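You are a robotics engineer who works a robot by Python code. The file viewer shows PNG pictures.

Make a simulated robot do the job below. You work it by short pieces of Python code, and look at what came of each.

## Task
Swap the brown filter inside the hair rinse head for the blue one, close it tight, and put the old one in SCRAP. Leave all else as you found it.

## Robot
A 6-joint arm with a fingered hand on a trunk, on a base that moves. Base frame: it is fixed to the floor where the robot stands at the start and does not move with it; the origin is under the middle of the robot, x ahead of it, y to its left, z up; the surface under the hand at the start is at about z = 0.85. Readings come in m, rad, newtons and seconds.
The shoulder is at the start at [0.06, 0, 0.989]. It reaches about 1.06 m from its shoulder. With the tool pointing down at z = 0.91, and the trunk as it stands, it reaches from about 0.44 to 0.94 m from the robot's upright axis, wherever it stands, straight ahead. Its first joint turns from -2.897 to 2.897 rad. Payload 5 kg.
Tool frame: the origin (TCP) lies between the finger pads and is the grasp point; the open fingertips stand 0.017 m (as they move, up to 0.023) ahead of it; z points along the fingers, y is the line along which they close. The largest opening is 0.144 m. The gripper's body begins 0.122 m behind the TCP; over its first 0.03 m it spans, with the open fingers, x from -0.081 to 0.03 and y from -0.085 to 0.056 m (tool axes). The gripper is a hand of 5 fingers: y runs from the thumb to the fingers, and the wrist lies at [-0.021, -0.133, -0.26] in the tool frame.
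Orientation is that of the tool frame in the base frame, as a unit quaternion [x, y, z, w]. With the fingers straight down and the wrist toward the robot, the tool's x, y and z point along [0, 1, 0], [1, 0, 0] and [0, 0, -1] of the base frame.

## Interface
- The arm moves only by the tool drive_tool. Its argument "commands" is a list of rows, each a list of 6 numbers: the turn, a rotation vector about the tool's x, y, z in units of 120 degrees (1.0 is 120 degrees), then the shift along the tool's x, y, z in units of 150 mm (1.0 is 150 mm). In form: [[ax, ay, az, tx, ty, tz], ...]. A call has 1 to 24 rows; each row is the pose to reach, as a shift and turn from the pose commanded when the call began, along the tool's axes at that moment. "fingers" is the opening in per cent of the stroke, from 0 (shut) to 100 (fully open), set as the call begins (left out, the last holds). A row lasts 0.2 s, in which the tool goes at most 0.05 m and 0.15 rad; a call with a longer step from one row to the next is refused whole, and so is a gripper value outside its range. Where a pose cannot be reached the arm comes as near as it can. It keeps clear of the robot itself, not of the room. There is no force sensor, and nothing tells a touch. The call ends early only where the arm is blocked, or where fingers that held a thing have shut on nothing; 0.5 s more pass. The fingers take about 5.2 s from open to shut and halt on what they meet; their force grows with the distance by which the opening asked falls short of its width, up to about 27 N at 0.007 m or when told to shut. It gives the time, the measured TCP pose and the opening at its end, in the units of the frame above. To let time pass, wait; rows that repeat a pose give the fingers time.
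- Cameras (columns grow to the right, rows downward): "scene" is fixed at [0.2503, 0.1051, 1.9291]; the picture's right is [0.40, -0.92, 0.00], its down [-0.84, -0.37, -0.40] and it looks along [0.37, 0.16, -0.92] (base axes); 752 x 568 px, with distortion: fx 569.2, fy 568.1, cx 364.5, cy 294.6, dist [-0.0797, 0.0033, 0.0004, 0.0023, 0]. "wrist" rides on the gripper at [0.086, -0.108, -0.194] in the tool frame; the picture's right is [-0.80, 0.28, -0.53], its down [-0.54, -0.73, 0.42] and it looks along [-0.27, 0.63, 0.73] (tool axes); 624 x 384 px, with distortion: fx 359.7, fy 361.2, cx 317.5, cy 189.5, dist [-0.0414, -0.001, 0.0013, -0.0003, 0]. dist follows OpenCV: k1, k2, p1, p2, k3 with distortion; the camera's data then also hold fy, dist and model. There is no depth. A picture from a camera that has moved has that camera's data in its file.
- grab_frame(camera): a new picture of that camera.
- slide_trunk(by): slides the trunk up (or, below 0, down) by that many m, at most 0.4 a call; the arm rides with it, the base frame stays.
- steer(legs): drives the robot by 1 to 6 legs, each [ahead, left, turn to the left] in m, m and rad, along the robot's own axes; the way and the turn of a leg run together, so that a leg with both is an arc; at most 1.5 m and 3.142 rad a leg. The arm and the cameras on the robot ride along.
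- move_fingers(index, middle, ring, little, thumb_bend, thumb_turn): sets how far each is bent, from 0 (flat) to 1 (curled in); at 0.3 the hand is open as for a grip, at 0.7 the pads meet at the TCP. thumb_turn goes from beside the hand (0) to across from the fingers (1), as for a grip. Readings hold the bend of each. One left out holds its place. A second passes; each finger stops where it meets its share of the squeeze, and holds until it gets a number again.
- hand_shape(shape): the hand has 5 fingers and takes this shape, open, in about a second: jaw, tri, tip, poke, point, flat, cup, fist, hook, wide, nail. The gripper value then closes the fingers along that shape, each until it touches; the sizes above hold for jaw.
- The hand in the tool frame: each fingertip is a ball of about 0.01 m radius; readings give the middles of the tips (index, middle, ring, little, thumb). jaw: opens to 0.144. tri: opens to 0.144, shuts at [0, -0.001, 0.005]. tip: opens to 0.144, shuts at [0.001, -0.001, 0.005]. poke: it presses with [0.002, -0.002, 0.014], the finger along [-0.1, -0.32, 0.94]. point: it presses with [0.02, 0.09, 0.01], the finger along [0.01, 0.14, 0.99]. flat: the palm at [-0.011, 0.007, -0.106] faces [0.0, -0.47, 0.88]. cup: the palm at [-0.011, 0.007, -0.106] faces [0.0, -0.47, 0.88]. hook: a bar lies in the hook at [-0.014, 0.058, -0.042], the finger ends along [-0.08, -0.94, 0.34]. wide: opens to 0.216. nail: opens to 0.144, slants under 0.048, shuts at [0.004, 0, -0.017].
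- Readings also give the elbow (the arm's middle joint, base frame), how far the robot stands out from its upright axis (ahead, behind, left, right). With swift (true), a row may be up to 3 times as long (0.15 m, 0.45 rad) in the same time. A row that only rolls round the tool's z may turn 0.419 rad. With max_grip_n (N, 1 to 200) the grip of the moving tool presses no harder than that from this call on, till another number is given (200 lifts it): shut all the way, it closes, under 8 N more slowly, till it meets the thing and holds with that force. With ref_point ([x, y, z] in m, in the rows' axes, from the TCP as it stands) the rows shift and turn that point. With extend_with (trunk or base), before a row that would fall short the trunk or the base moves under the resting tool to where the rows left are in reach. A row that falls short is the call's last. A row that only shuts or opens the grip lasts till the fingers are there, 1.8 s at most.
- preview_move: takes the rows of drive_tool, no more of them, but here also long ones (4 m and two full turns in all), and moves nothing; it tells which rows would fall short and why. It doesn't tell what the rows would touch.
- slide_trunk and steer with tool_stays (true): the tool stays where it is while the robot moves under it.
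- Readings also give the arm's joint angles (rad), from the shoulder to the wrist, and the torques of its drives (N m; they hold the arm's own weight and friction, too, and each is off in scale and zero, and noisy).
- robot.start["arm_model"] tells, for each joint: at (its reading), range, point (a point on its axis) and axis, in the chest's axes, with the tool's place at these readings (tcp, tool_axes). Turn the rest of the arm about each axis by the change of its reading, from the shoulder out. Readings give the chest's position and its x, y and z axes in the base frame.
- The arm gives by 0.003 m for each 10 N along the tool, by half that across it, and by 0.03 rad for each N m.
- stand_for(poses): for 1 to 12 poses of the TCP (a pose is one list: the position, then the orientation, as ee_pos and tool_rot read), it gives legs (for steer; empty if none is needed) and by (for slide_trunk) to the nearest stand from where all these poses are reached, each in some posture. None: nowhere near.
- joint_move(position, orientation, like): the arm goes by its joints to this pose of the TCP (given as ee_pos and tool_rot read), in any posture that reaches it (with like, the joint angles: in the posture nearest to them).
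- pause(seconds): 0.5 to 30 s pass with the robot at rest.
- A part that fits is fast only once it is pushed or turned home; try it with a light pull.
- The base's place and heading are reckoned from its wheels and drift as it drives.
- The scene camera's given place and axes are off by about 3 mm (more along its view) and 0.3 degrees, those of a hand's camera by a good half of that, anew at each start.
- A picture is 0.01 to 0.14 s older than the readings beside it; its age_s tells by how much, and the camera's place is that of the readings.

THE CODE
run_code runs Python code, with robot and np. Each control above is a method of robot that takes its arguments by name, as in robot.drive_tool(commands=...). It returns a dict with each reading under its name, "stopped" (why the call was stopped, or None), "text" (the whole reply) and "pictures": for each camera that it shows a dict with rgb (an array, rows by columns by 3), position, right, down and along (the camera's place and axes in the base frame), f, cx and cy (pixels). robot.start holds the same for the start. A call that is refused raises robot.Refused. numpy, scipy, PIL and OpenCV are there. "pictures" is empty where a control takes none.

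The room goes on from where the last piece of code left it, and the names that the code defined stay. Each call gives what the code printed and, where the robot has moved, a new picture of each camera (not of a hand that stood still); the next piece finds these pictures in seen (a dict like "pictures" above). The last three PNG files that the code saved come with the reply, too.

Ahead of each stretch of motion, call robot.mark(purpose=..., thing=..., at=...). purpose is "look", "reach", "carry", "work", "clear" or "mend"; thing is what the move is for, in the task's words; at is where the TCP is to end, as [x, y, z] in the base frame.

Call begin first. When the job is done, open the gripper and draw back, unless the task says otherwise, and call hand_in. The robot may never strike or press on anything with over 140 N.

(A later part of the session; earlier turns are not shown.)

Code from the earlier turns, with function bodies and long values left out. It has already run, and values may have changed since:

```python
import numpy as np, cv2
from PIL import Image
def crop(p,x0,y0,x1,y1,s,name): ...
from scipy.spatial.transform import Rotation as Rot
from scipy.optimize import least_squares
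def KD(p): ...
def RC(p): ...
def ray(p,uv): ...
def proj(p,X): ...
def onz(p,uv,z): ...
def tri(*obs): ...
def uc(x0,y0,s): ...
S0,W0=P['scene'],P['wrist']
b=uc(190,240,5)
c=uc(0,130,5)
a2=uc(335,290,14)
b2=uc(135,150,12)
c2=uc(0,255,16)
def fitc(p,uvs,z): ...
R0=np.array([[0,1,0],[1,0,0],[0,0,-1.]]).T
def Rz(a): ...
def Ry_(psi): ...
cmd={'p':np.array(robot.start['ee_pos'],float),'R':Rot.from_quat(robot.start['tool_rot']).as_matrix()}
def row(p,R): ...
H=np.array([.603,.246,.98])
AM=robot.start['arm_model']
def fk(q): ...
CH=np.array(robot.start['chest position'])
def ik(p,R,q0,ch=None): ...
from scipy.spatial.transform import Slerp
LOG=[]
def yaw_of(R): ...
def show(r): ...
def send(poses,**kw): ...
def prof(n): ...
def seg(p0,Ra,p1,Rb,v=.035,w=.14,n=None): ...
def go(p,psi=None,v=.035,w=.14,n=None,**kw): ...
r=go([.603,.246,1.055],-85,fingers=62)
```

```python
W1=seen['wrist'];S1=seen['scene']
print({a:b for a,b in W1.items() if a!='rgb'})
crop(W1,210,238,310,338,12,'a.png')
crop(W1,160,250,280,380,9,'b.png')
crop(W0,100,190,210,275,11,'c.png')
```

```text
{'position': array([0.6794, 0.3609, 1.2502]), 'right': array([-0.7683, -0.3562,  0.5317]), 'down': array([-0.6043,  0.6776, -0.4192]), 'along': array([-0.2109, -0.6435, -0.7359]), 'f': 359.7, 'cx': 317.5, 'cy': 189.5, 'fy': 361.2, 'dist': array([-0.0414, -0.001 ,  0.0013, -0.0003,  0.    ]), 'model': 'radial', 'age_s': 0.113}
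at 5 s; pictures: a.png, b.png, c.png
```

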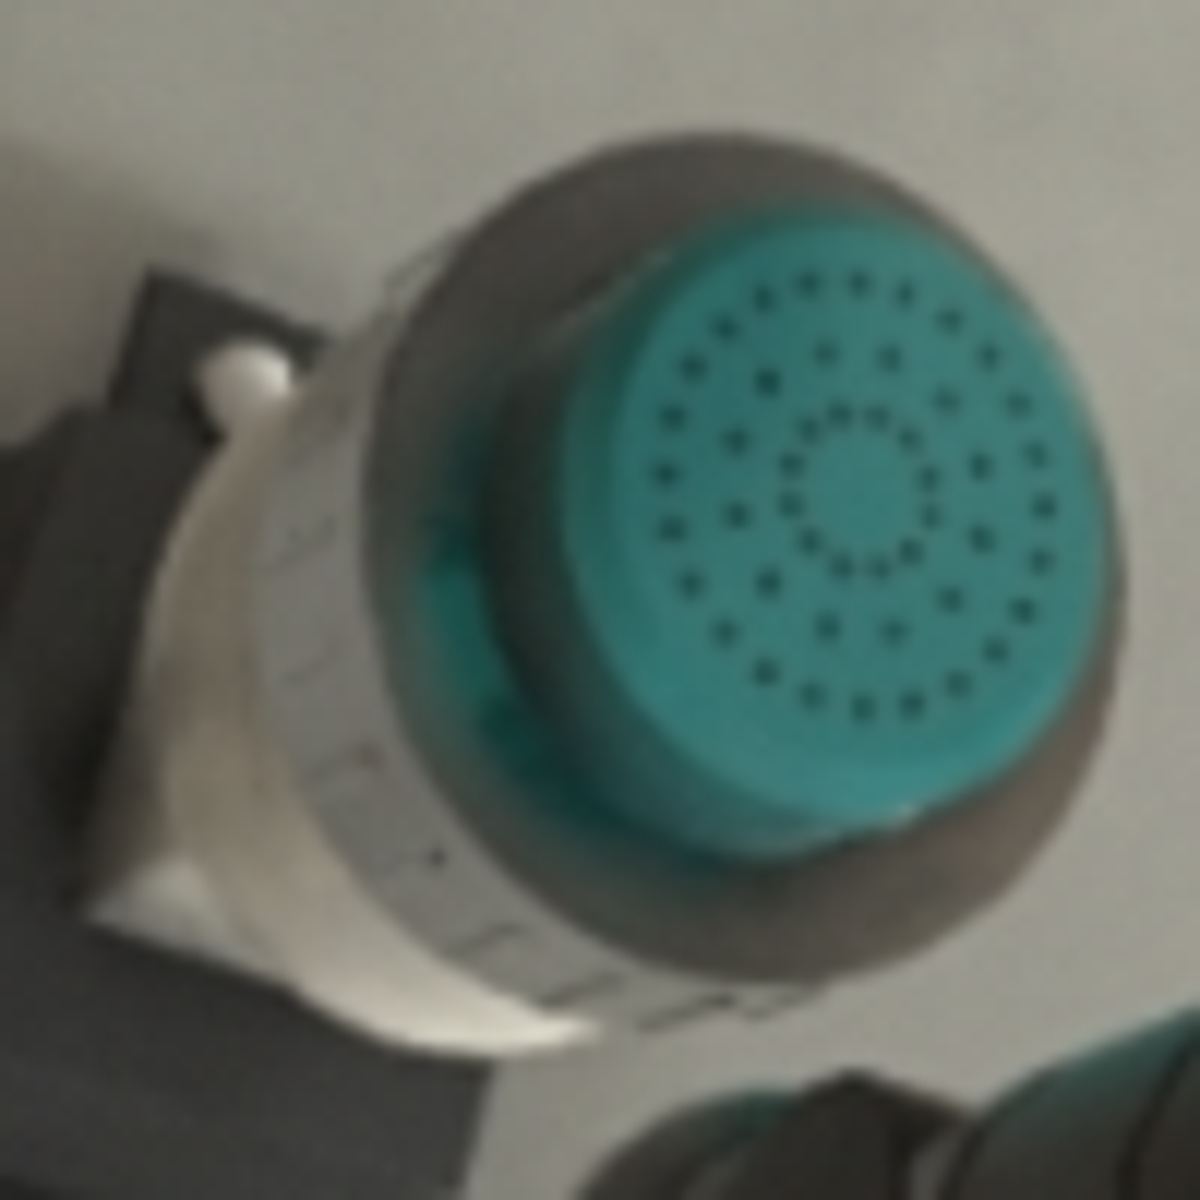

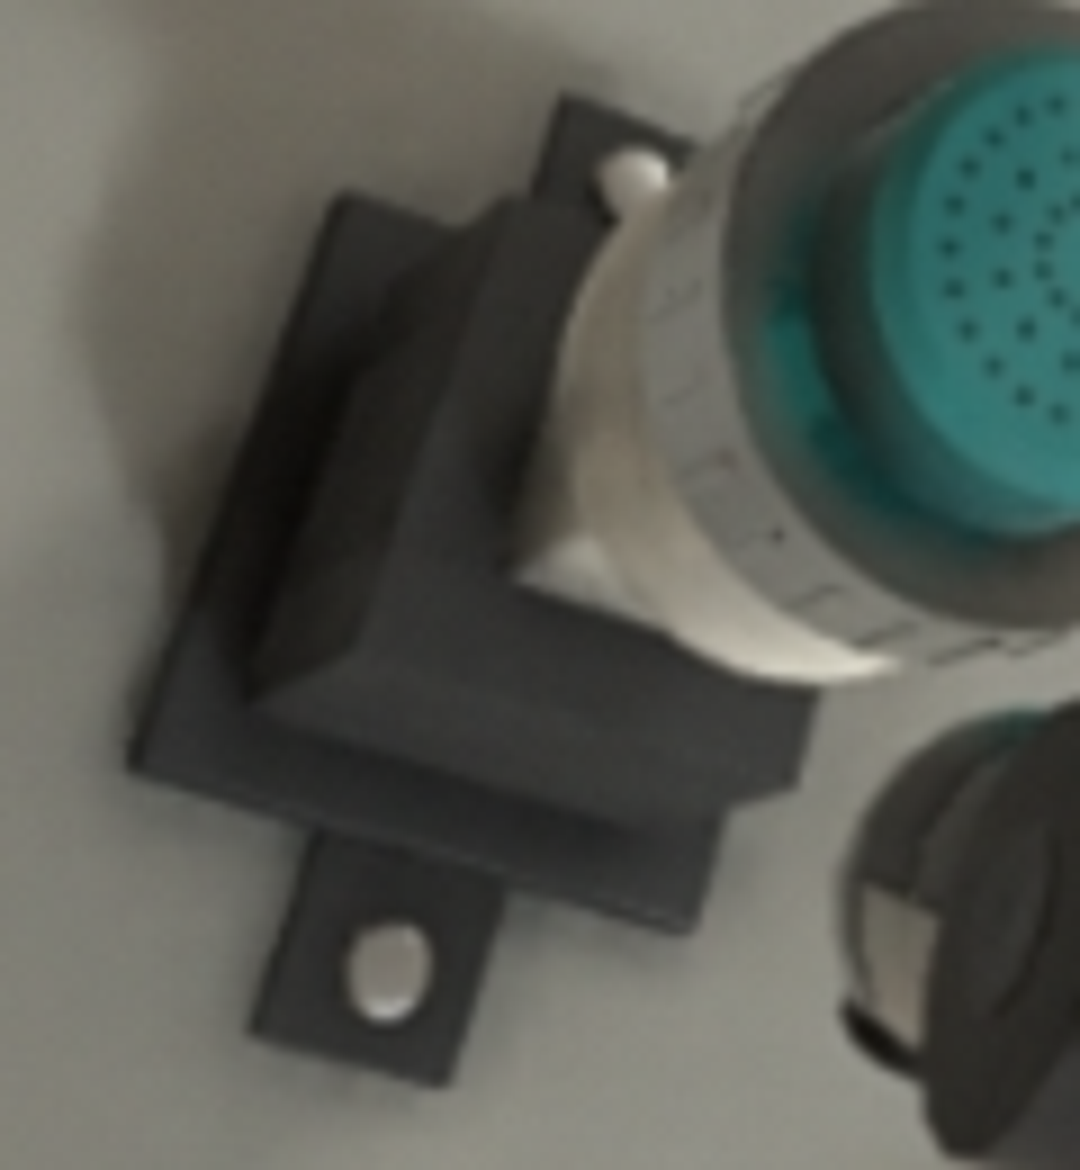

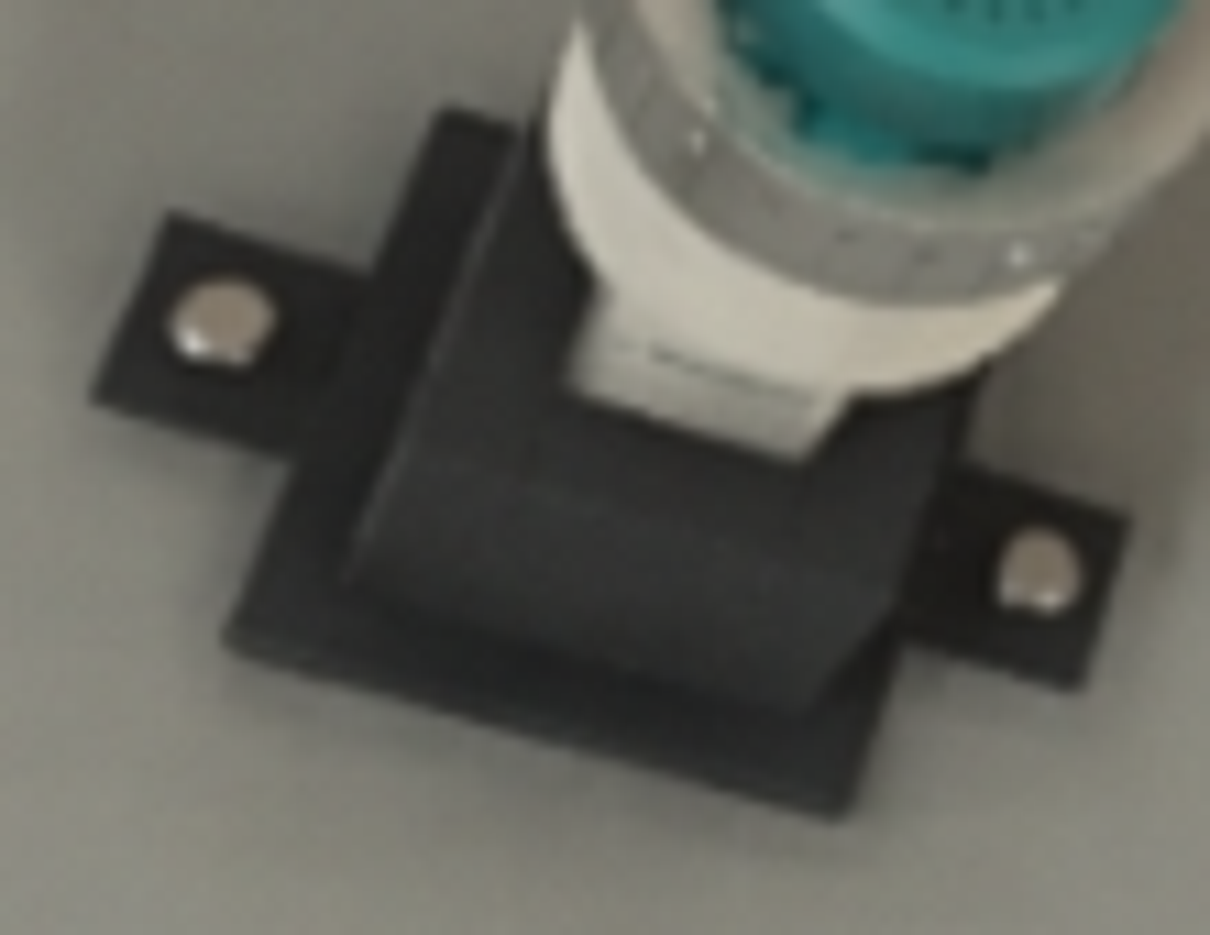

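```python
a3=uc(210,238,12);b3=uc(160,250,9);c3=uc(100,190,11)
OBS={'cap':[(W0,b2(667,342)),(W1,a3(860,491))],
'screwL':[(W0,c3(225,316)),(W1,b3(393,968))],
'screwR':[(W0,c3(1040,565)),(W1,b3(638,181))],
'tabL_far':[(W0,c3(170,211)),(W1,b3(252,1031))],
'tabL_near':[(W0,c3(92,400)),(W1,b3(450,1087))],
'tabR_far':[(W0,c3(1133,515)),(W1,b3(566,92))],
'baseL_near_bot':[(W0,c3(220,648)),(W1,b3(690,940))],
'baseL_far':[(W0,c3(445,103)),(W1,b3(138,763))],
}
for k,v in OBS.items(): print(k,*tri(*v))
rt0=[b2(*q) for q in [(262,400),(290,270),(400,170),(570,120),(900,310),(950,470),(910,610),(800,700),(620,732),(440,680),(320,570)]]
rt1=[a3(*q) for q in [(362,520),(385,360),(470,228),(600,150),(720,130),(860,165),(1127,600),(1095,760),(1000,895),(880,965),(750,985),(600,945),(480,840),(395,690)]]
rb0=[b2(*q) for q in [(213,500),(250,610),(330,710),(450,785),(600,815),(735,790)]]
rb1=[a3(*q) for q in [(250,600),(280,740),(340,850),(430,945),(530,1003),(600,1025)]]
for z in (.98,.985,.99,.995): print('top',z,fitc(W0,rt0,z),fitc(W1,rt1,z))
for z in (.965,.97,.975,.98): print('bot',z,fitc(W0,rb0,z),fitc(W1,rb1,z))
def tipsW(r):
    R=Rot.from_quat(r['tool_rot']).as_matrix(); return np.array(r['fingertips'])@R.T+r['ee_pos']
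def circ(c,r,z,n=72):
    t=np.linspace(0,2*np.pi,n,endpoint=False);return np.c_[c[0]+r*np.cos(t),c[1]+r*np.sin(t),np.full(n,z)]
def over(p,box,s,name,curves=(),balls=(),gain=1):
    x0,y0,x1,y1=box
    im=np.array(Image.fromarray(np.clip(p['rgb']*float(gain),0,255).astype(np.uint8)).crop(box).resize(((x1-x0)*s,(y1-y0)*s),Image.BICUBIC))
    cols=[(255,0,0),(255,255,0),(0,80,255),(255,0,255),(0,255,0),(255,128,0)]
    for i,C in enumerate(curves):
        for u,v in proj(p,C): cv2.circle(im,(int(round((u-x0+.5)*s-.5)),int(round((v-y0+.5)*s-.5))),2,cols[i%6],-1)
    for X in balls:
        d=X-p['position'];d/=np.linalg.norm(d);e1=np.cross(d,[0,0,1.]);e1/=np.linalg.norm(e1);e2=np.cross(d,e1)
        t=np.linspace(0,6.283,40)
        for u,v in proj(p,X+.01*(np.outer(np.cos(t),e1)+np.outer(np.sin(t),e2))): cv2.circle(im,(int(round((u-x0+.5)*s-.5)),int(round((v-y0+.5)*s-.5))),1,(0,255,0),-1)
    Image.fromarray(im).save(name)
over(W1,(200,150,400,384),5,'a.png',balls=tipsW(LOG[1]))
```

```text
cap [0.6015 0.2434 1.007 ] [np.float64(0.002530226936166673), np.float64(0.0025302269361664686)]
screwL [0.5901 0.2888 0.8581] [np.float64(0.0031304503543213825), np.float64(0.003130450354321266)]
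screwR [0.6131 0.198  0.8585] [np.float64(0.003183007538511026), np.float64(0.0031830075385110663)]
tabL_far [0.5992 0.3008 0.8538] [np.float64(0.003384119153808016), np.float64(0.0033841191538079764)]
tabL_near [0.5765 0.295  0.8527] [np.float64(0.0030708968640564367), np.float64(0.0030708968640564913)]
tabR_far [0.6265 0.1914 0.8541] [np.float64(0.002816345288786898), np.float64(0.0028163452887868517)]
baseL_near_bot [0.5595 0.2686 0.8529] [np.float64(0.0029219272049422385), np.float64(0.0029219272049422415)]
baseL_far [0.626  0.2844 0.8567] [np.float64(0.0032132277259916916), np.float64(0.0032132277259916265)]
top 0.98 (array([0.6069, 0.246 ]), np.float64(0.029089439570574496), np.float64(0.00024484413718438015)) (array([0.5987, 0.2349]), np.float64(0.029157837530093014), np.float64(0.00020698015360528504))
top 0.985 (array([0.604 , 0.2458]), np.float64(0.028664279682083713), np.float64(0.00024126559089404835)) (array([0.6002, 0.2373]), np.float64(0.028618277250118864), np.float64(0.00020315002493013966))
top 0.99 (array([0.6011, 0.2456]), np.float64(0.028239119793583876), np.float64(0.00023768704460371492)) (array([0.6017, 0.2396]), np.float64(0.028078716970134424), np.float64(0.00019931989625497865))
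top 0.995 (array([0.5982, 0.2455]), np.float64(0.02781395990509515), np.float64(0.00023410849831338813)) (array([0.6032, 0.2419]), np.float64(0.027539156690160247), np.float64(0.00019548976757984192))
bot 0.965 (array([0.6073, 0.2459]), np.float64(0.03058157517390878), np.float64(5.0794314029552e-05)) (array([0.5994, 0.2342]), np.float64(0.031095824732003365), np.float64(2.9302290075974e-05))
bot 0.97 (array([0.6046, 0.2457]), np.float64(0.03015338173825131), np.float64(5.0083108288456125e-05)) (array([0.6008, 0.2364]), np.float64(0.030550666514411583), np.float64(2.878857531306422e-05))
bot 0.975 (array([0.6018, 0.2455]), np.float64(0.029725188302621334), np.float64(4.937190254733534e-05)) (array([0.6022, 0.2387]), np.float64(0.03000550829679886), np.float64(2.8274860550190247e-05))
bot 0.98 (array([0.599 , 0.2453]), np.float64(0.029296994866974933), np.float64(4.866069680622641e-05)) (array([0.6036, 0.2409]), np.float64(0.029460350079229158), np.float64(2.7761145787256837e-05))
at 5 s; pictures: a.png
```

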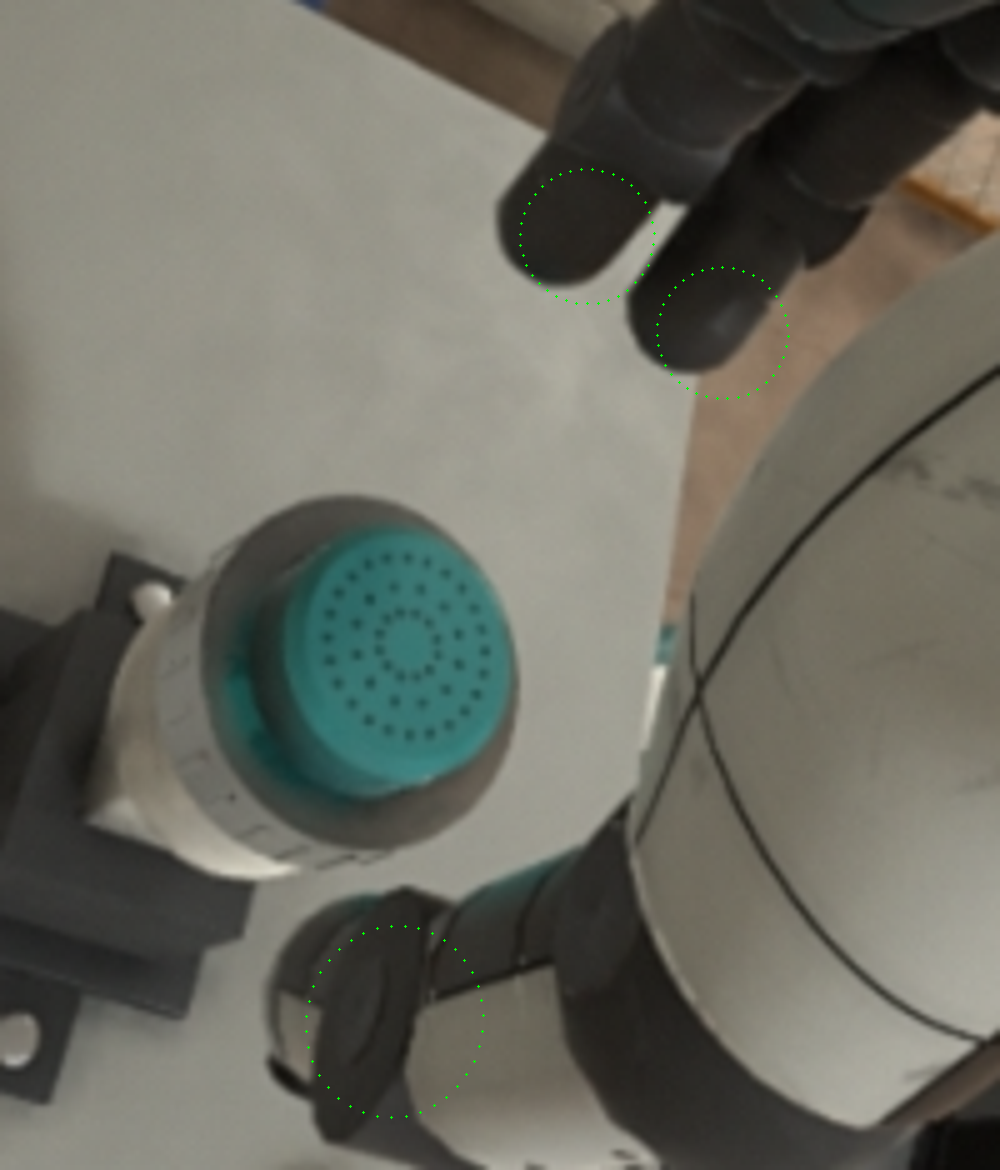

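```python
def corr(p,x):
    M=RC(p);q=dict(p)
    q['position']=np.array(p['position'])+M.T@x[:3]
    M2=Rot.from_rotvec(x[3:6]).as_matrix().T@M
    q['right'],q['down'],q['along']=M2;return q
a4=uc(200,150,5)
TIPS=[(W1,tipsW(LOG[1])[0],a4(556,227)),(W1,tipsW(LOG[1])[1],a4(686,314))]
def bundle(OBS,TIPS,tipsig=1.5,verbose=True):
    keys=list(OBS);X0=np.array([tri(*OBS[k])[0] for k in keys])
    views=[];
    for k in keys:
        for p,uv in OBS[k]:
            if not any(p is v for v in views): views.append(p)
    nv=len(views)
    def f(x):
        res=[x[:3]/[.002,.002,.003],x[3:6]/np.radians(.2)]
        dv=x[6:6+6*nv].reshape(nv,6);X=x[6+6*nv:].reshape(-1,3)
        res.append((dv/([.0003]*3+[.001]*3)).ravel())
        cv=[corr(v,x[:6]+d) for v,d in zip(views,dv)]
        for k,Xi in zip(keys,X):
            for p,uv in OBS[k]:
                j=[i for i,v in enumerate(views) if v is p][0]
                res.append((proj(cv[j],Xi)[0]-uv)/(.2 if k.startswith('cap') else .5))
        for p,Xt,uv in TIPS: res.append((proj(corr(p,x),Xt)[0]-uv)/tipsig)
        return np.concatenate(res)
    s=least_squares(f,np.r_[np.zeros(6+6*nv),X0.ravel()],x_scale=1e-3)
    cov=np.sqrt(np.diag(np.linalg.inv(s.jac.T@s.jac)))
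    X=s.x[6+6*nv:].reshape(-1,3);sd=cov[6+6*nv:].reshape(-1,3)
    if verbose:
        print('cost',2*s.cost,len(s.fun)-len(s.x),'t mm',s.x[:3]*1e3,cov[:3]*1e3,'r deg',np.degrees(s.x[3:6]),np.degrees(cov[3:6]))
        for k,Xi,d in zip(keys,X,sd): print(k,Xi,(d*1e3).round(1))
        print('tips res',s.fun[len(s.fun)-2*len(TIPS):]*tipsig)
    return s.x[:6],dict(zip(keys,X))
bundle(OBS,[]);
CX,PT=bundle(OBS,TIPS)
cw=lambda p:corr(p,CX)
for z in (.985,.99,.995): print('top',z,fitc(cw(W0),rt0,z),fitc(cw(W1),rt1,z))
for z in (.965,.97,.975,.98): print('bot',z,fitc(cw(W0),rb0,z),fitc(cw(W1),rb1,z))
over(cw(W1),(200,150,400,384),5,'a.png',balls=tipsW(LOG[1]))
over(cw(W0),(280,110,420,230),7,'b.png',balls=tipsW(robot.start),gain=1.6)
```

```text
cost 4.376764627393288 8 t mm [1.4782 1.8353 0.0635] [1.5748 1.5182 2.9018] r deg [-0.162   0.1611 -0.0866] [0.1666 0.1747 0.1575]
cap [0.5989 0.2417 1.0065] [0.8 1.  3.6]
screwL [0.5873 0.2871 0.8577] [1.  1.7 5.6]
screwR [0.6102 0.196  0.8578] [0.8 0.9 5.7]
tabL_far [0.5965 0.299  0.8533] [1.  1.8 5.7]
tabL_near [0.5737 0.2933 0.8524] [1.1 1.8 5.6]
tabR_far [0.6236 0.1894 0.8533] [0.8 0.9 5.8]
baseL_near_bot [0.5567 0.267  0.8527] [1.2 1.5 5.6]
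baseL_far [0.6233 0.2826 0.8559] [0.9 1.6 5.8]
tips res []
cost 8.851762381174197 12 t mm [ 3.235   0.9272 -1.815 ] [0.9901 0.9272 2.7259] r deg [-0.1245  0.1861 -0.0996] [0.1605 0.162  0.1565]
cap [0.5987 0.2415 1.0097] [0.6 0.8 1.5]
screwL [0.5872 0.2867 0.8613] [0.9 1.3 3. ]
screwR [0.61   0.1958 0.8614] [0.8 0.9 3.1]
tabL_far [0.5963 0.2986 0.857 ] [0.9 1.4 3.1]
tabL_near [0.5736 0.293  0.856 ] [0.9 1.4 3. ]
tabR_far [0.6233 0.1893 0.857 ] [0.8 0.9 3.2]
baseL_near_bot [0.5566 0.2666 0.8563] [1.  1.2 3. ]
baseL_far [0.6231 0.2823 0.8596] [0.8 1.3 3.2]
tips res [ 0.6748 -0.2625  1.6431  1.5979]
top 0.985 (array([0.6044, 0.2417]), np.float64(0.028875420256599782), np.float64(0.00024315469860352584)) (array([0.5954, 0.2367]), np.float64(0.028954638918980435), np.float64(0.00020482314307192242))
top 0.99 (array([0.6016, 0.2415]), np.float64(0.028450486673278843), np.float64(0.00023957640964840222)) (array([0.5969, 0.239 ]), np.float64(0.028414172296697973), np.float64(0.0002009999190071856))
top 0.995 (array([0.5987, 0.2414]), np.float64(0.02802555308996569), np.float64(0.0002359981206932609)) (array([0.5985, 0.2413]), np.float64(0.027873705674427172), np.float64(0.00019717669494245883))
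bot 0.965 (array([0.6077, 0.2417]), np.float64(0.030801998102108877), np.float64(4.6099890775438295e-05)) (array([0.5946, 0.2336]), np.float64(0.03143808255256244), np.float64(3.0940415671267445e-05))
bot 0.97 (array([0.6049, 0.2415]), np.float64(0.030373911847015652), np.float64(4.545919436555522e-05)) (array([0.596 , 0.2359]), np.float64(0.030892030415117552), np.float64(3.040300757447268e-05))
bot 0.975 (array([0.6022, 0.2414]), np.float64(0.029945825591941578), np.float64(4.481849795563814e-05)) (array([0.5974, 0.2381]), np.float64(0.030345978277666785), np.float64(2.9865599477702575e-05))
bot 0.98 (array([0.5994, 0.2412]), np.float64(0.029517739336854698), np.float64(4.4177801545745474e-05)) (array([0.5989, 0.2403]), np.float64(0.029799926140214702), np.float64(2.9328191380910984e-05))
at 5 s; pictures: a.png, b.png
```

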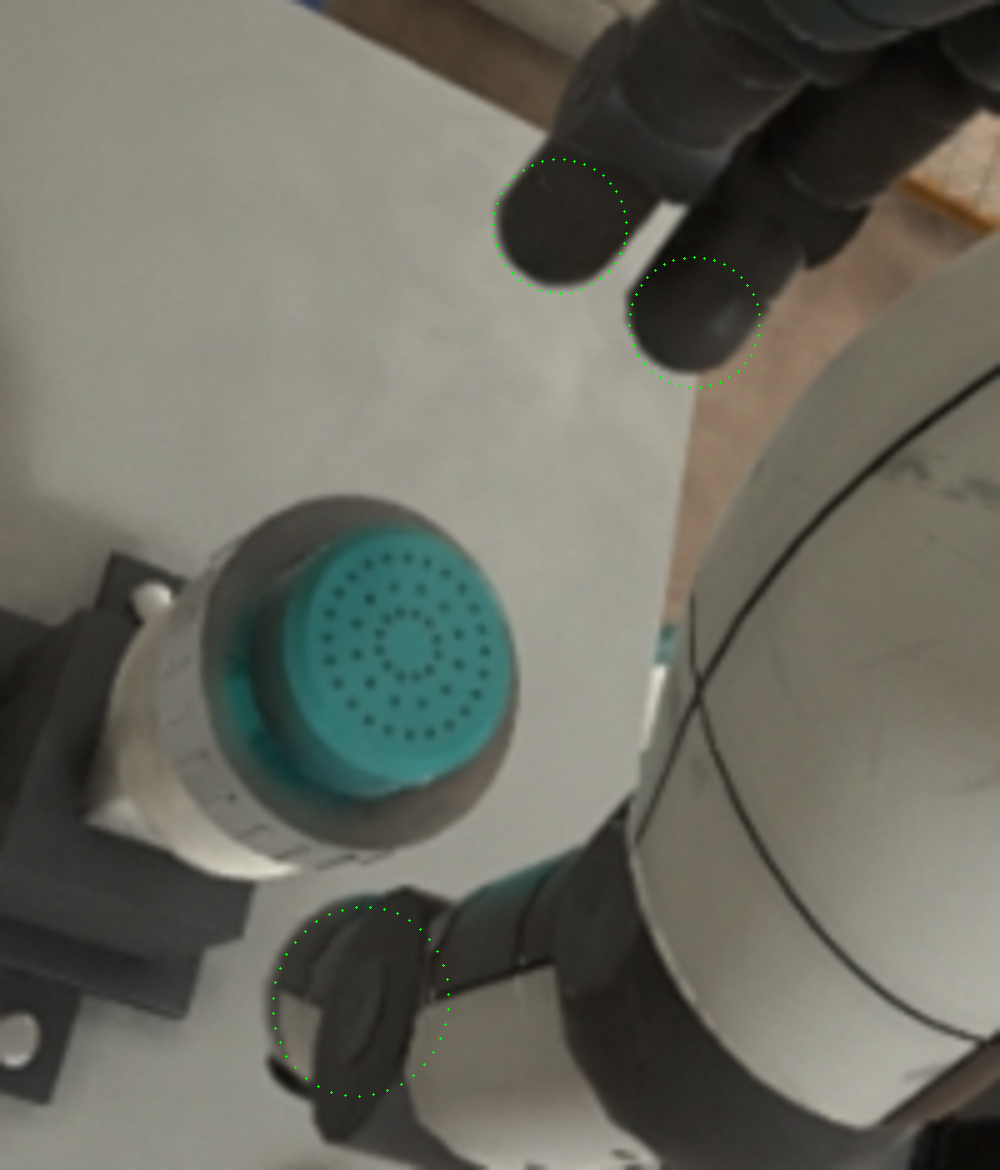

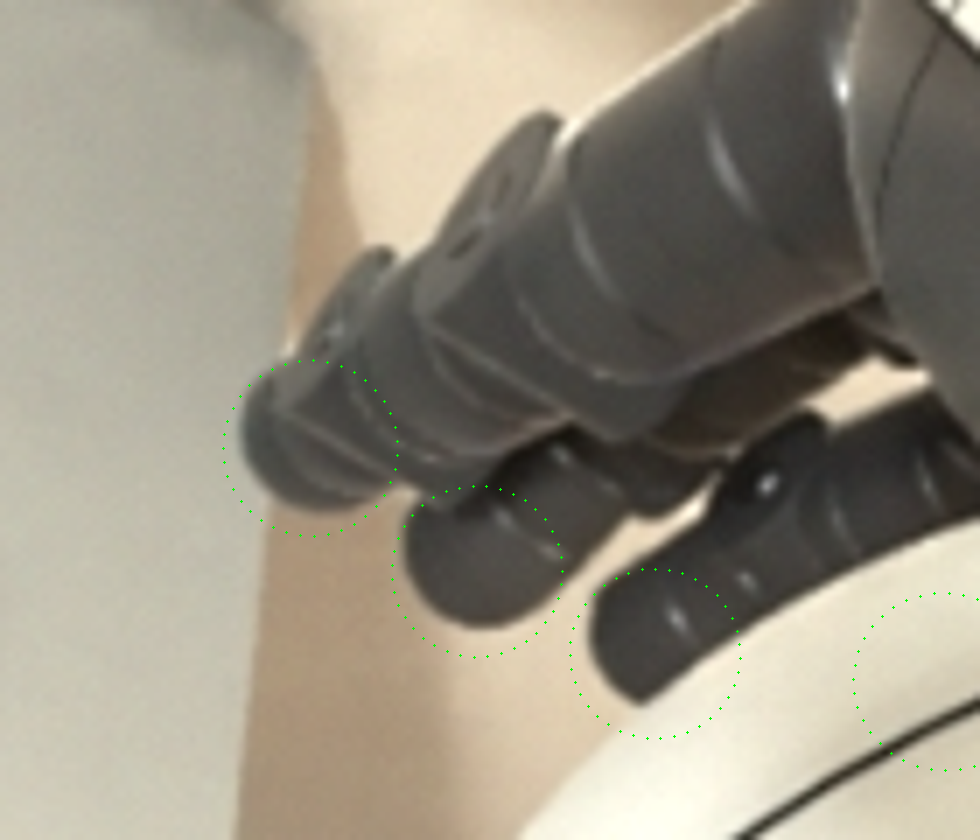

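```python
b4=uc(280,110,7);T0=tipsW(robot.start)
TIPS+=[(W0,T0[0],b4(318,433)),(W0,T0[1],b4(482,550)),(W0,T0[2],b4(667,630))]
CX,PT=bundle(OBS,TIPS)
AX=PT['cap'][:2].copy();ZC=PT['cap'][2]
OFF=np.array([-.001,.0008,0])
def at(xy,z,psi,off=None):
    R=Ry_(psi);return np.array([xy[0],xy[1],z])-R@(OFF if off is None else off),R
ZG=ZC-.0215+.006
print('ZG',ZG)
p,R=at(AX,ZG,-90)
robot.mark(purpose='reach',thing='ring of the hair rinse head',at=list(map(float,p)))
r=go(p,R,v=.02,fingers=56);W2=r['pictures']['wrist']
over(cw(W2),(240,150,420,384),5,'a.png',curves=[circ(AX,.028,ZC-.0147),circ(AX,.0295,ZC-.0285)],balls=tipsW(r))
r=send([(p,R)],fingers=0)
over(cw(r['pictures']['wrist']),(240,150,420,384),5,'b.png',curves=[circ(AX,.028,ZC-.0147),circ(AX,.0295,ZC-.0285)],balls=tipsW(r))
```

```text
cost 15.670444111361615 18 t mm [ 2.8674  1.6266 -1.5574] [0.9259 0.8801 2.4907] r deg [-0.1944  0.1194 -0.0669] [0.1582 0.1594 0.1551]
cap [0.5983 0.2417 1.0077] [0.6 0.8 1.2]
screwL [0.5868 0.2873 0.8583] [0.9 1.3 2.8]
screwR [0.6096 0.1959 0.8584] [0.7 0.9 2.9]
tabL_far [0.596  0.2993 0.8539] [0.9 1.4 2.9]
tabL_near [0.5731 0.2936 0.853 ] [0.9 1.3 2.8]
tabR_far [0.6231 0.1893 0.8538] [0.7 0.9 3. ]
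baseL_near_bot [0.5561 0.2671 0.8533] [1.  1.2 2.8]
baseL_far [0.6229 0.2828 0.8565] [0.8 1.2 2.9]
tips res [ 1.5836 -1.6301  2.5744  0.2575 -0.2575  0.8085  0.1142  1.7195 -0.8646  2.0067]
ZG 0.9921749446404285
# 2 t 6.5 stop None pos [0.5975, 0.2442, 0.9924] err mm [-1.8  1.7  0.2] yaw -90.0 rerr [-0.11  0.23 -0.  ] gap 0.0789
   bend [0.48, 0.48, 0.95, 0.96, 0.48, 1.0] tips [[0.0122, 0.05, 0.0061], [-0.0125, 0.0501, 0.0047], [-0.0353, -0.0097, -0.078], [-0.0507, -0.012, -0.0876], [-0.0005, -0.0512, 0.0046]] 
   q [-0.628, 0.574, 0.0, 1.117, -1.375, 2.313, 1.312] tq [1.52, -30.59, -0.9, -14.7, -2.13, -0.59, 0.19]
Traceback (most recent call last):
  File "code9", line 13, in <module>
    r=go(p,R,v=.02,fingers=56);W2=r['pictures']['wrist']
                                  ~~~~~~~~~~~~~^^^^^^^^^
KeyError: 'wrist'
at 6 s; pictures: scene, wrist
```

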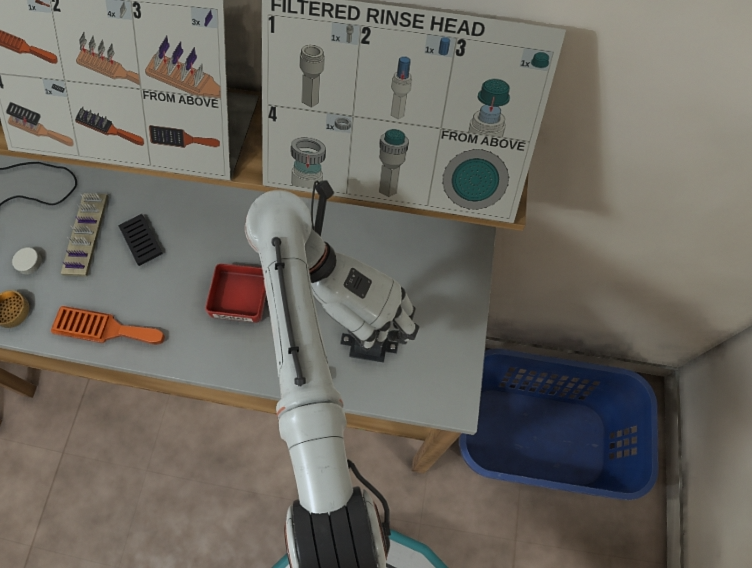

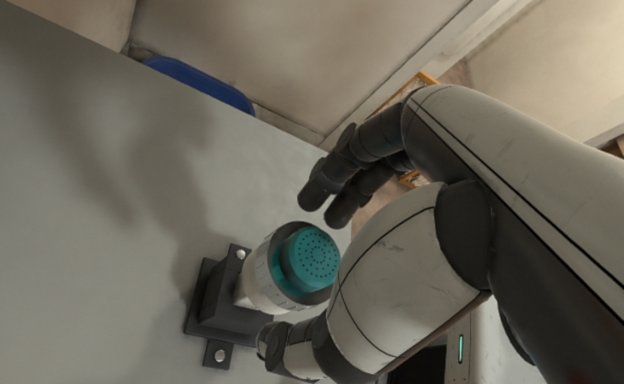

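```python
W2=seen['wrist']
def grab(cam='wrist'):
    g=robot.grab_frame(camera=cam); return g['pictures'][cam]
g=robot.grab_frame(camera='wrist');print(g['text'])
over(cw(W2),(240,150,420,384),5,'a.png',curves=[circ(AX,.028,ZC-.0147),circ(AX,.0295,ZC-.0285)],balls=tipsW(r),gain=1.3)
crop(W2,260,210,350,300,12,'b.png')
crop(W2,175,235,275,375,8,'c.png')
```

```text
taken
at 6 s; pictures: a.png, b.png, c.png
```

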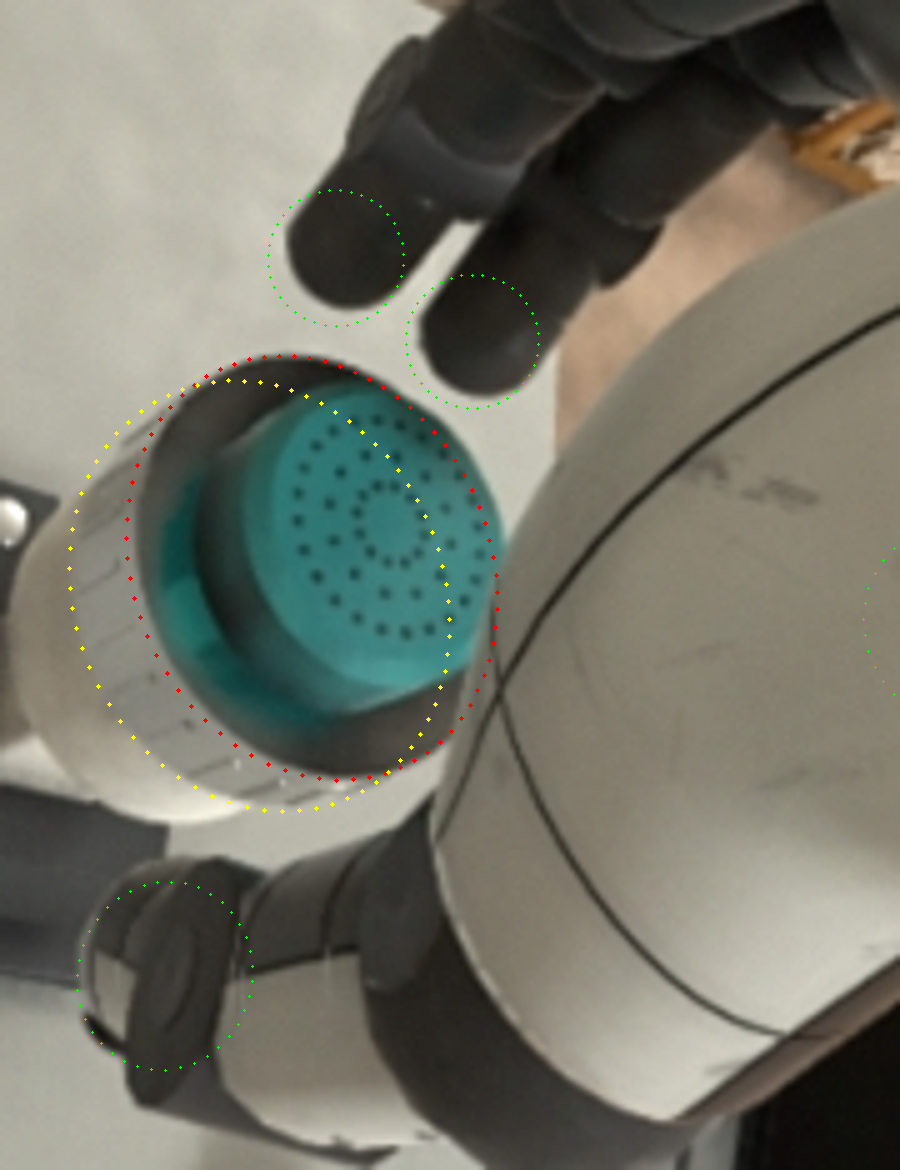

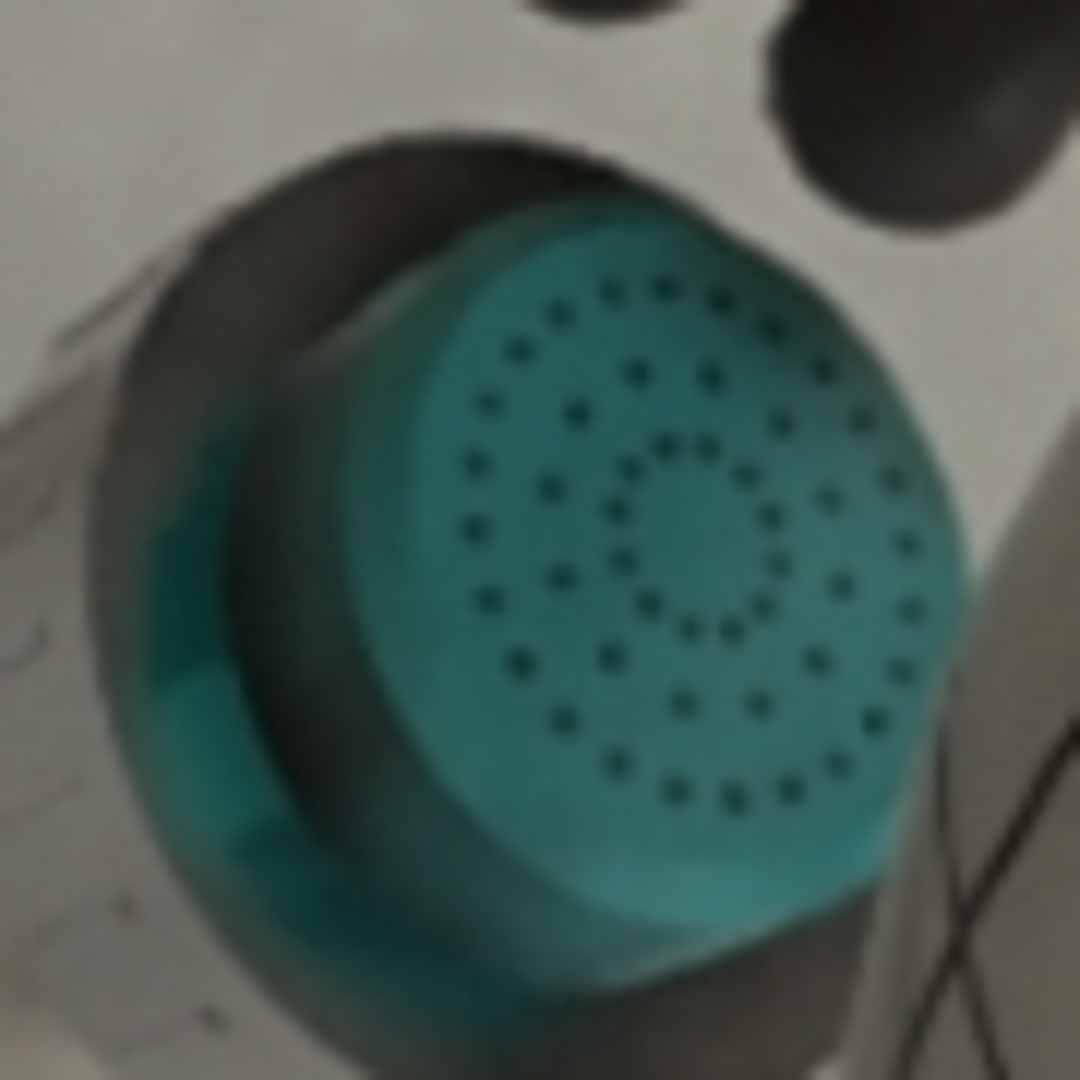

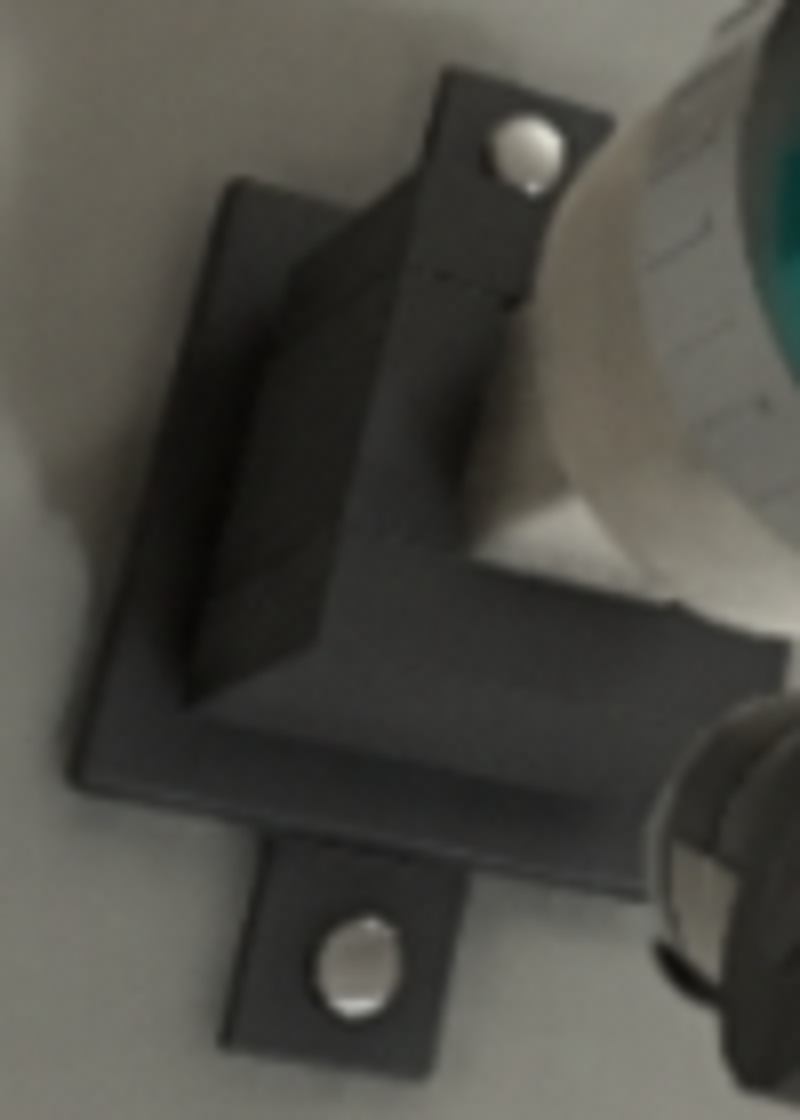

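```python
b5=uc(260,210,12);c5=uc(175,235,8);a5=uc(240,150,5)
OBS['cap'].append((W2,b5(698,538)))
OBS['screwL'].append((W2,c5(362,965)));OBS['screwR'].append((W2,c5(529,153)))
OBS['tabL_far'].append((W2,c5(222,1048)));OBS['tabL_near'].append((W2,c5(433,1080)));OBS['tabR_far'].append((W2,c5(447,66)));OBS['baseL_far'].append((W2,c5(80,783)))
T2=tipsW(LOG[2]);TIPS+=[(W2,T2[0],a5(347,249)),(W2,T2[1],a5(480,336))]
CX,PT=bundle(OBS,TIPS)
for r_ in [robot.start]+LOG: print(r_['robot x, y, heading'],r_['chest position'],r_['chest axes'],r_['trunk travel left (down, up)'], (fk(r_['joint angles'])[0]+CH-r_['ee_pos'])*1e3)
```

```text
cost 24.44363830160101 36 t mm [ 2.4158  2.1278 -0.3126] [0.8507 0.8143 1.9694] r deg [-0.144   0.1424 -0.0344] [0.1535 0.1498 0.1511]
cap [0.5982 0.2416 1.0079] [0.5 0.6 0.9]
screwL [0.5868 0.2869 0.8594] [0.7 0.9 2. ]
screwR [0.6095 0.1961 0.8594] [0.6 0.7 2.1]
tabL_far [0.5959 0.299  0.855 ] [0.8 1.  2.1]
tabL_near [0.5731 0.2932 0.8545] [0.8 1.  2. ]
tabR_far [0.6228 0.1896 0.855 ] [0.6 0.7 2.1]
baseL_near_bot [0.5562 0.2669 0.8545] [0.8 0.9 2.1]
baseL_far [0.6227 0.2826 0.8577] [0.7 0.9 2.1]
tips res [ 2.0266 -1.9599  3.1352  0.0171  0.1895  0.4223  0.6564  1.4102 -0.2175  1.7373 -1.8836  1.4197 -1.07    0.7831]
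[0.0005, 0.0014, -0.001] [0.002, 0.0015, 0.9886] [[1.0, 0.0, -0.0004], [0.0, 1.0, -0.0007], [0.0004, 0.0007, 1.0]] [-0.398, 0.192] [1.0328 1.0562 0.579 ]
[0.0005, 0.0014, -0.001] [0.0019, 0.0015, 0.9886] [[1.0, 0.0, -0.0003], [0.0, 1.0, -0.0007], [0.0003, 0.0007, 1.0]] [-0.398, 0.192] [1.0472 0.961  0.6578]
[0.0005, 0.0014, -0.001] [0.0005, 0.0021, 0.9888] [[1.0, 0.0, -0.0011], [0.0, 1.0, -0.0014], [0.0011, 0.0014, 1.0]] [-0.398, 0.192] [0.52   0.4285 1.2573]
[0.0005, 0.0014, -0.001] [0.0005, 0.0021, 0.9888] [[1.0, 0.0, -0.0011], [0.0, 1.0, -0.0014], [0.0011, 0.0014, 1.0]] [-0.398, 0.192] [ 0.0334 -2.2332  1.841 ]
at 6 s; pictures: none, as the robot has not moved
```

```python
AX=PT['cap'][:2].copy();ZC=PT['cap'][2]
p,R=at(AX+[.0008,-.0008],.992,-90)
r=send([(p,R)]*3,fingers=0)
W3=grab()
over(cw(W3),(240,150,420,384),5,'a.png',curves=[circ(AX,.028,ZC-.0147),circ(AX,.0295,ZC-.0285)],balls=tipsW(r),gain=1.3)
def rad(r):
    T=tipsW(r)[[0,1,4]];print('tip r',np.linalg.norm(T[:,:2]-AX,axis=1),'z',T[:,2],'ang',np.degrees(np.arctan2(T[:,1]-AX[1],T[:,0]-AX[0])))
rad(r)
```

```text
# 3 t 7.6 stop None pos [0.5988, 0.2398, 0.9925] err mm [-1.2 -1.8  0.5] yaw -90.0 rerr [-0.11  0.23 -0.  ] gap 0.0525
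   bend [0.56, 0.56, 0.95, 0.96, 0.54, 1.0] tips [[0.0115, 0.0345, 0.0059], [-0.0121, 0.0352, 0.0051], [-0.0353, -0.0097, -0.078], [-0.0507, -0.012, -0.0876], [0.001, -0.0385, 0.004]] 
   q [-0.625, 0.576, 0.0, 1.115, -1.375, 2.311, 1.311] tq [0.5, -30.17, -0.16, -15.06, -2.15, -0.47, 0.18]
tip r [0.0383 0.0387 0.0367] z [0.9866 0.9875 0.9884] ang [ -71.5425 -107.2326   87.4633]
at 8 s; pictures: scene, wrist, a.png
```

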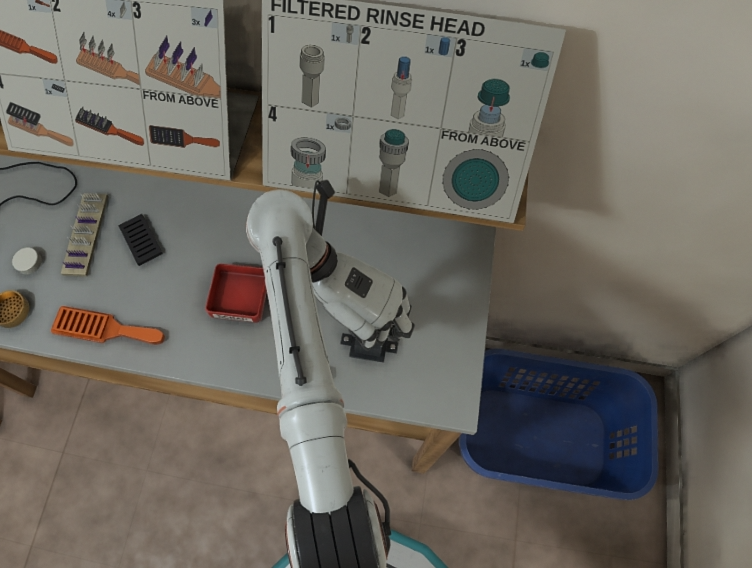

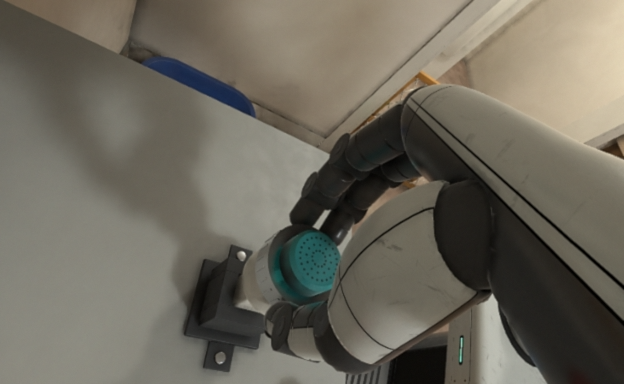

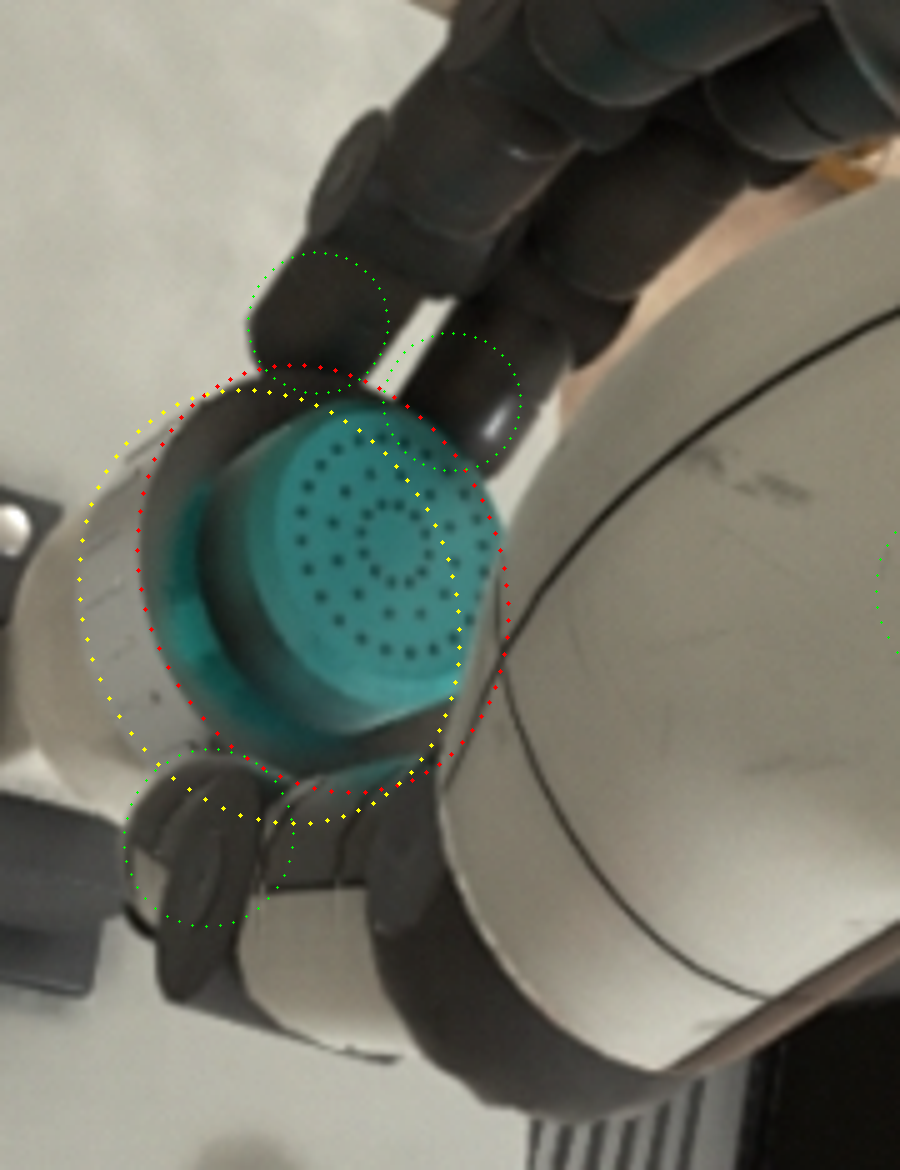

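```python
def screw(dpsi,dz,c,n=None,**kw):
    n=n or int(np.ceil(abs(np.radians(dpsi))/.147))
    c=np.array([c[0],c[1],0.]);p0=cmd['p'].copy();Ra=cmd['R'].copy();out=[]
    for s in np.arange(1,n+1)/n:
        Q=Rz(dpsi*s);out.append((c+Q@(p0-c)+[0,0,dz*s],Q@Ra))
    return send(out,**kw)
CAX=np.array([.5988,.2419])
robot.mark(purpose='work',thing='ring of the hair rinse head',at=[.598,.242,.994])
r=screw(200,.0015,CAX)
W4=grab();rad(r)
over(cw(W4),(240,150,420,384),5,'a.png',curves=[circ(AX,.028,ZC-.0147),circ(AX,.0295,ZC-.0285)],balls=tipsW(r),gain=1.3)
def pair(ps,box,s,name,gain=1.3):
    x0,y0,x1,y1=box
    Image.fromarray(np.hstack([np.array(Image.fromarray(np.clip(p['rgb']*float(gain),0,255).astype(np.uint8)).crop(box).resize(((x1-x0)*s,(y1-y0)*s),Image.BICUBIC)) for p in ps])).save(name)
pair([W3,W4],(235,200,350,335),8,'b.png')
```

```text
# 4 t 13.0 stop None pos [0.5958, 0.2414, 0.9966] err mm [-1.8 -0.4  3.1] yaw 110.04 rerr [ 0.42 -0.39  0.04] gap 0.0439
   bend [0.58, 0.58, 1.0, 1.0, 0.56, 1.0] tips [[0.0134, 0.0321, 0.0068], [-0.0131, 0.0313, 0.0052], [-0.0348, -0.0065, -0.0933], [-0.0535, -0.0076, -0.101], [0.0013, -0.036, 0.0038]] 
   q [-0.199, 0.485, 0.0, 1.246, 0.058, 1.847, -2.379] tq [0.31, -31.33, -0.65, -16.21, 2.61, 1.89, 0.24]
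tip r [0.0363 0.0337 0.0355] z [0.9898 0.9917 0.9926] ang [135.5339  91.2565 -75.6938]
at 13 s; pictures: scene, wrist, a.png, b.png
```

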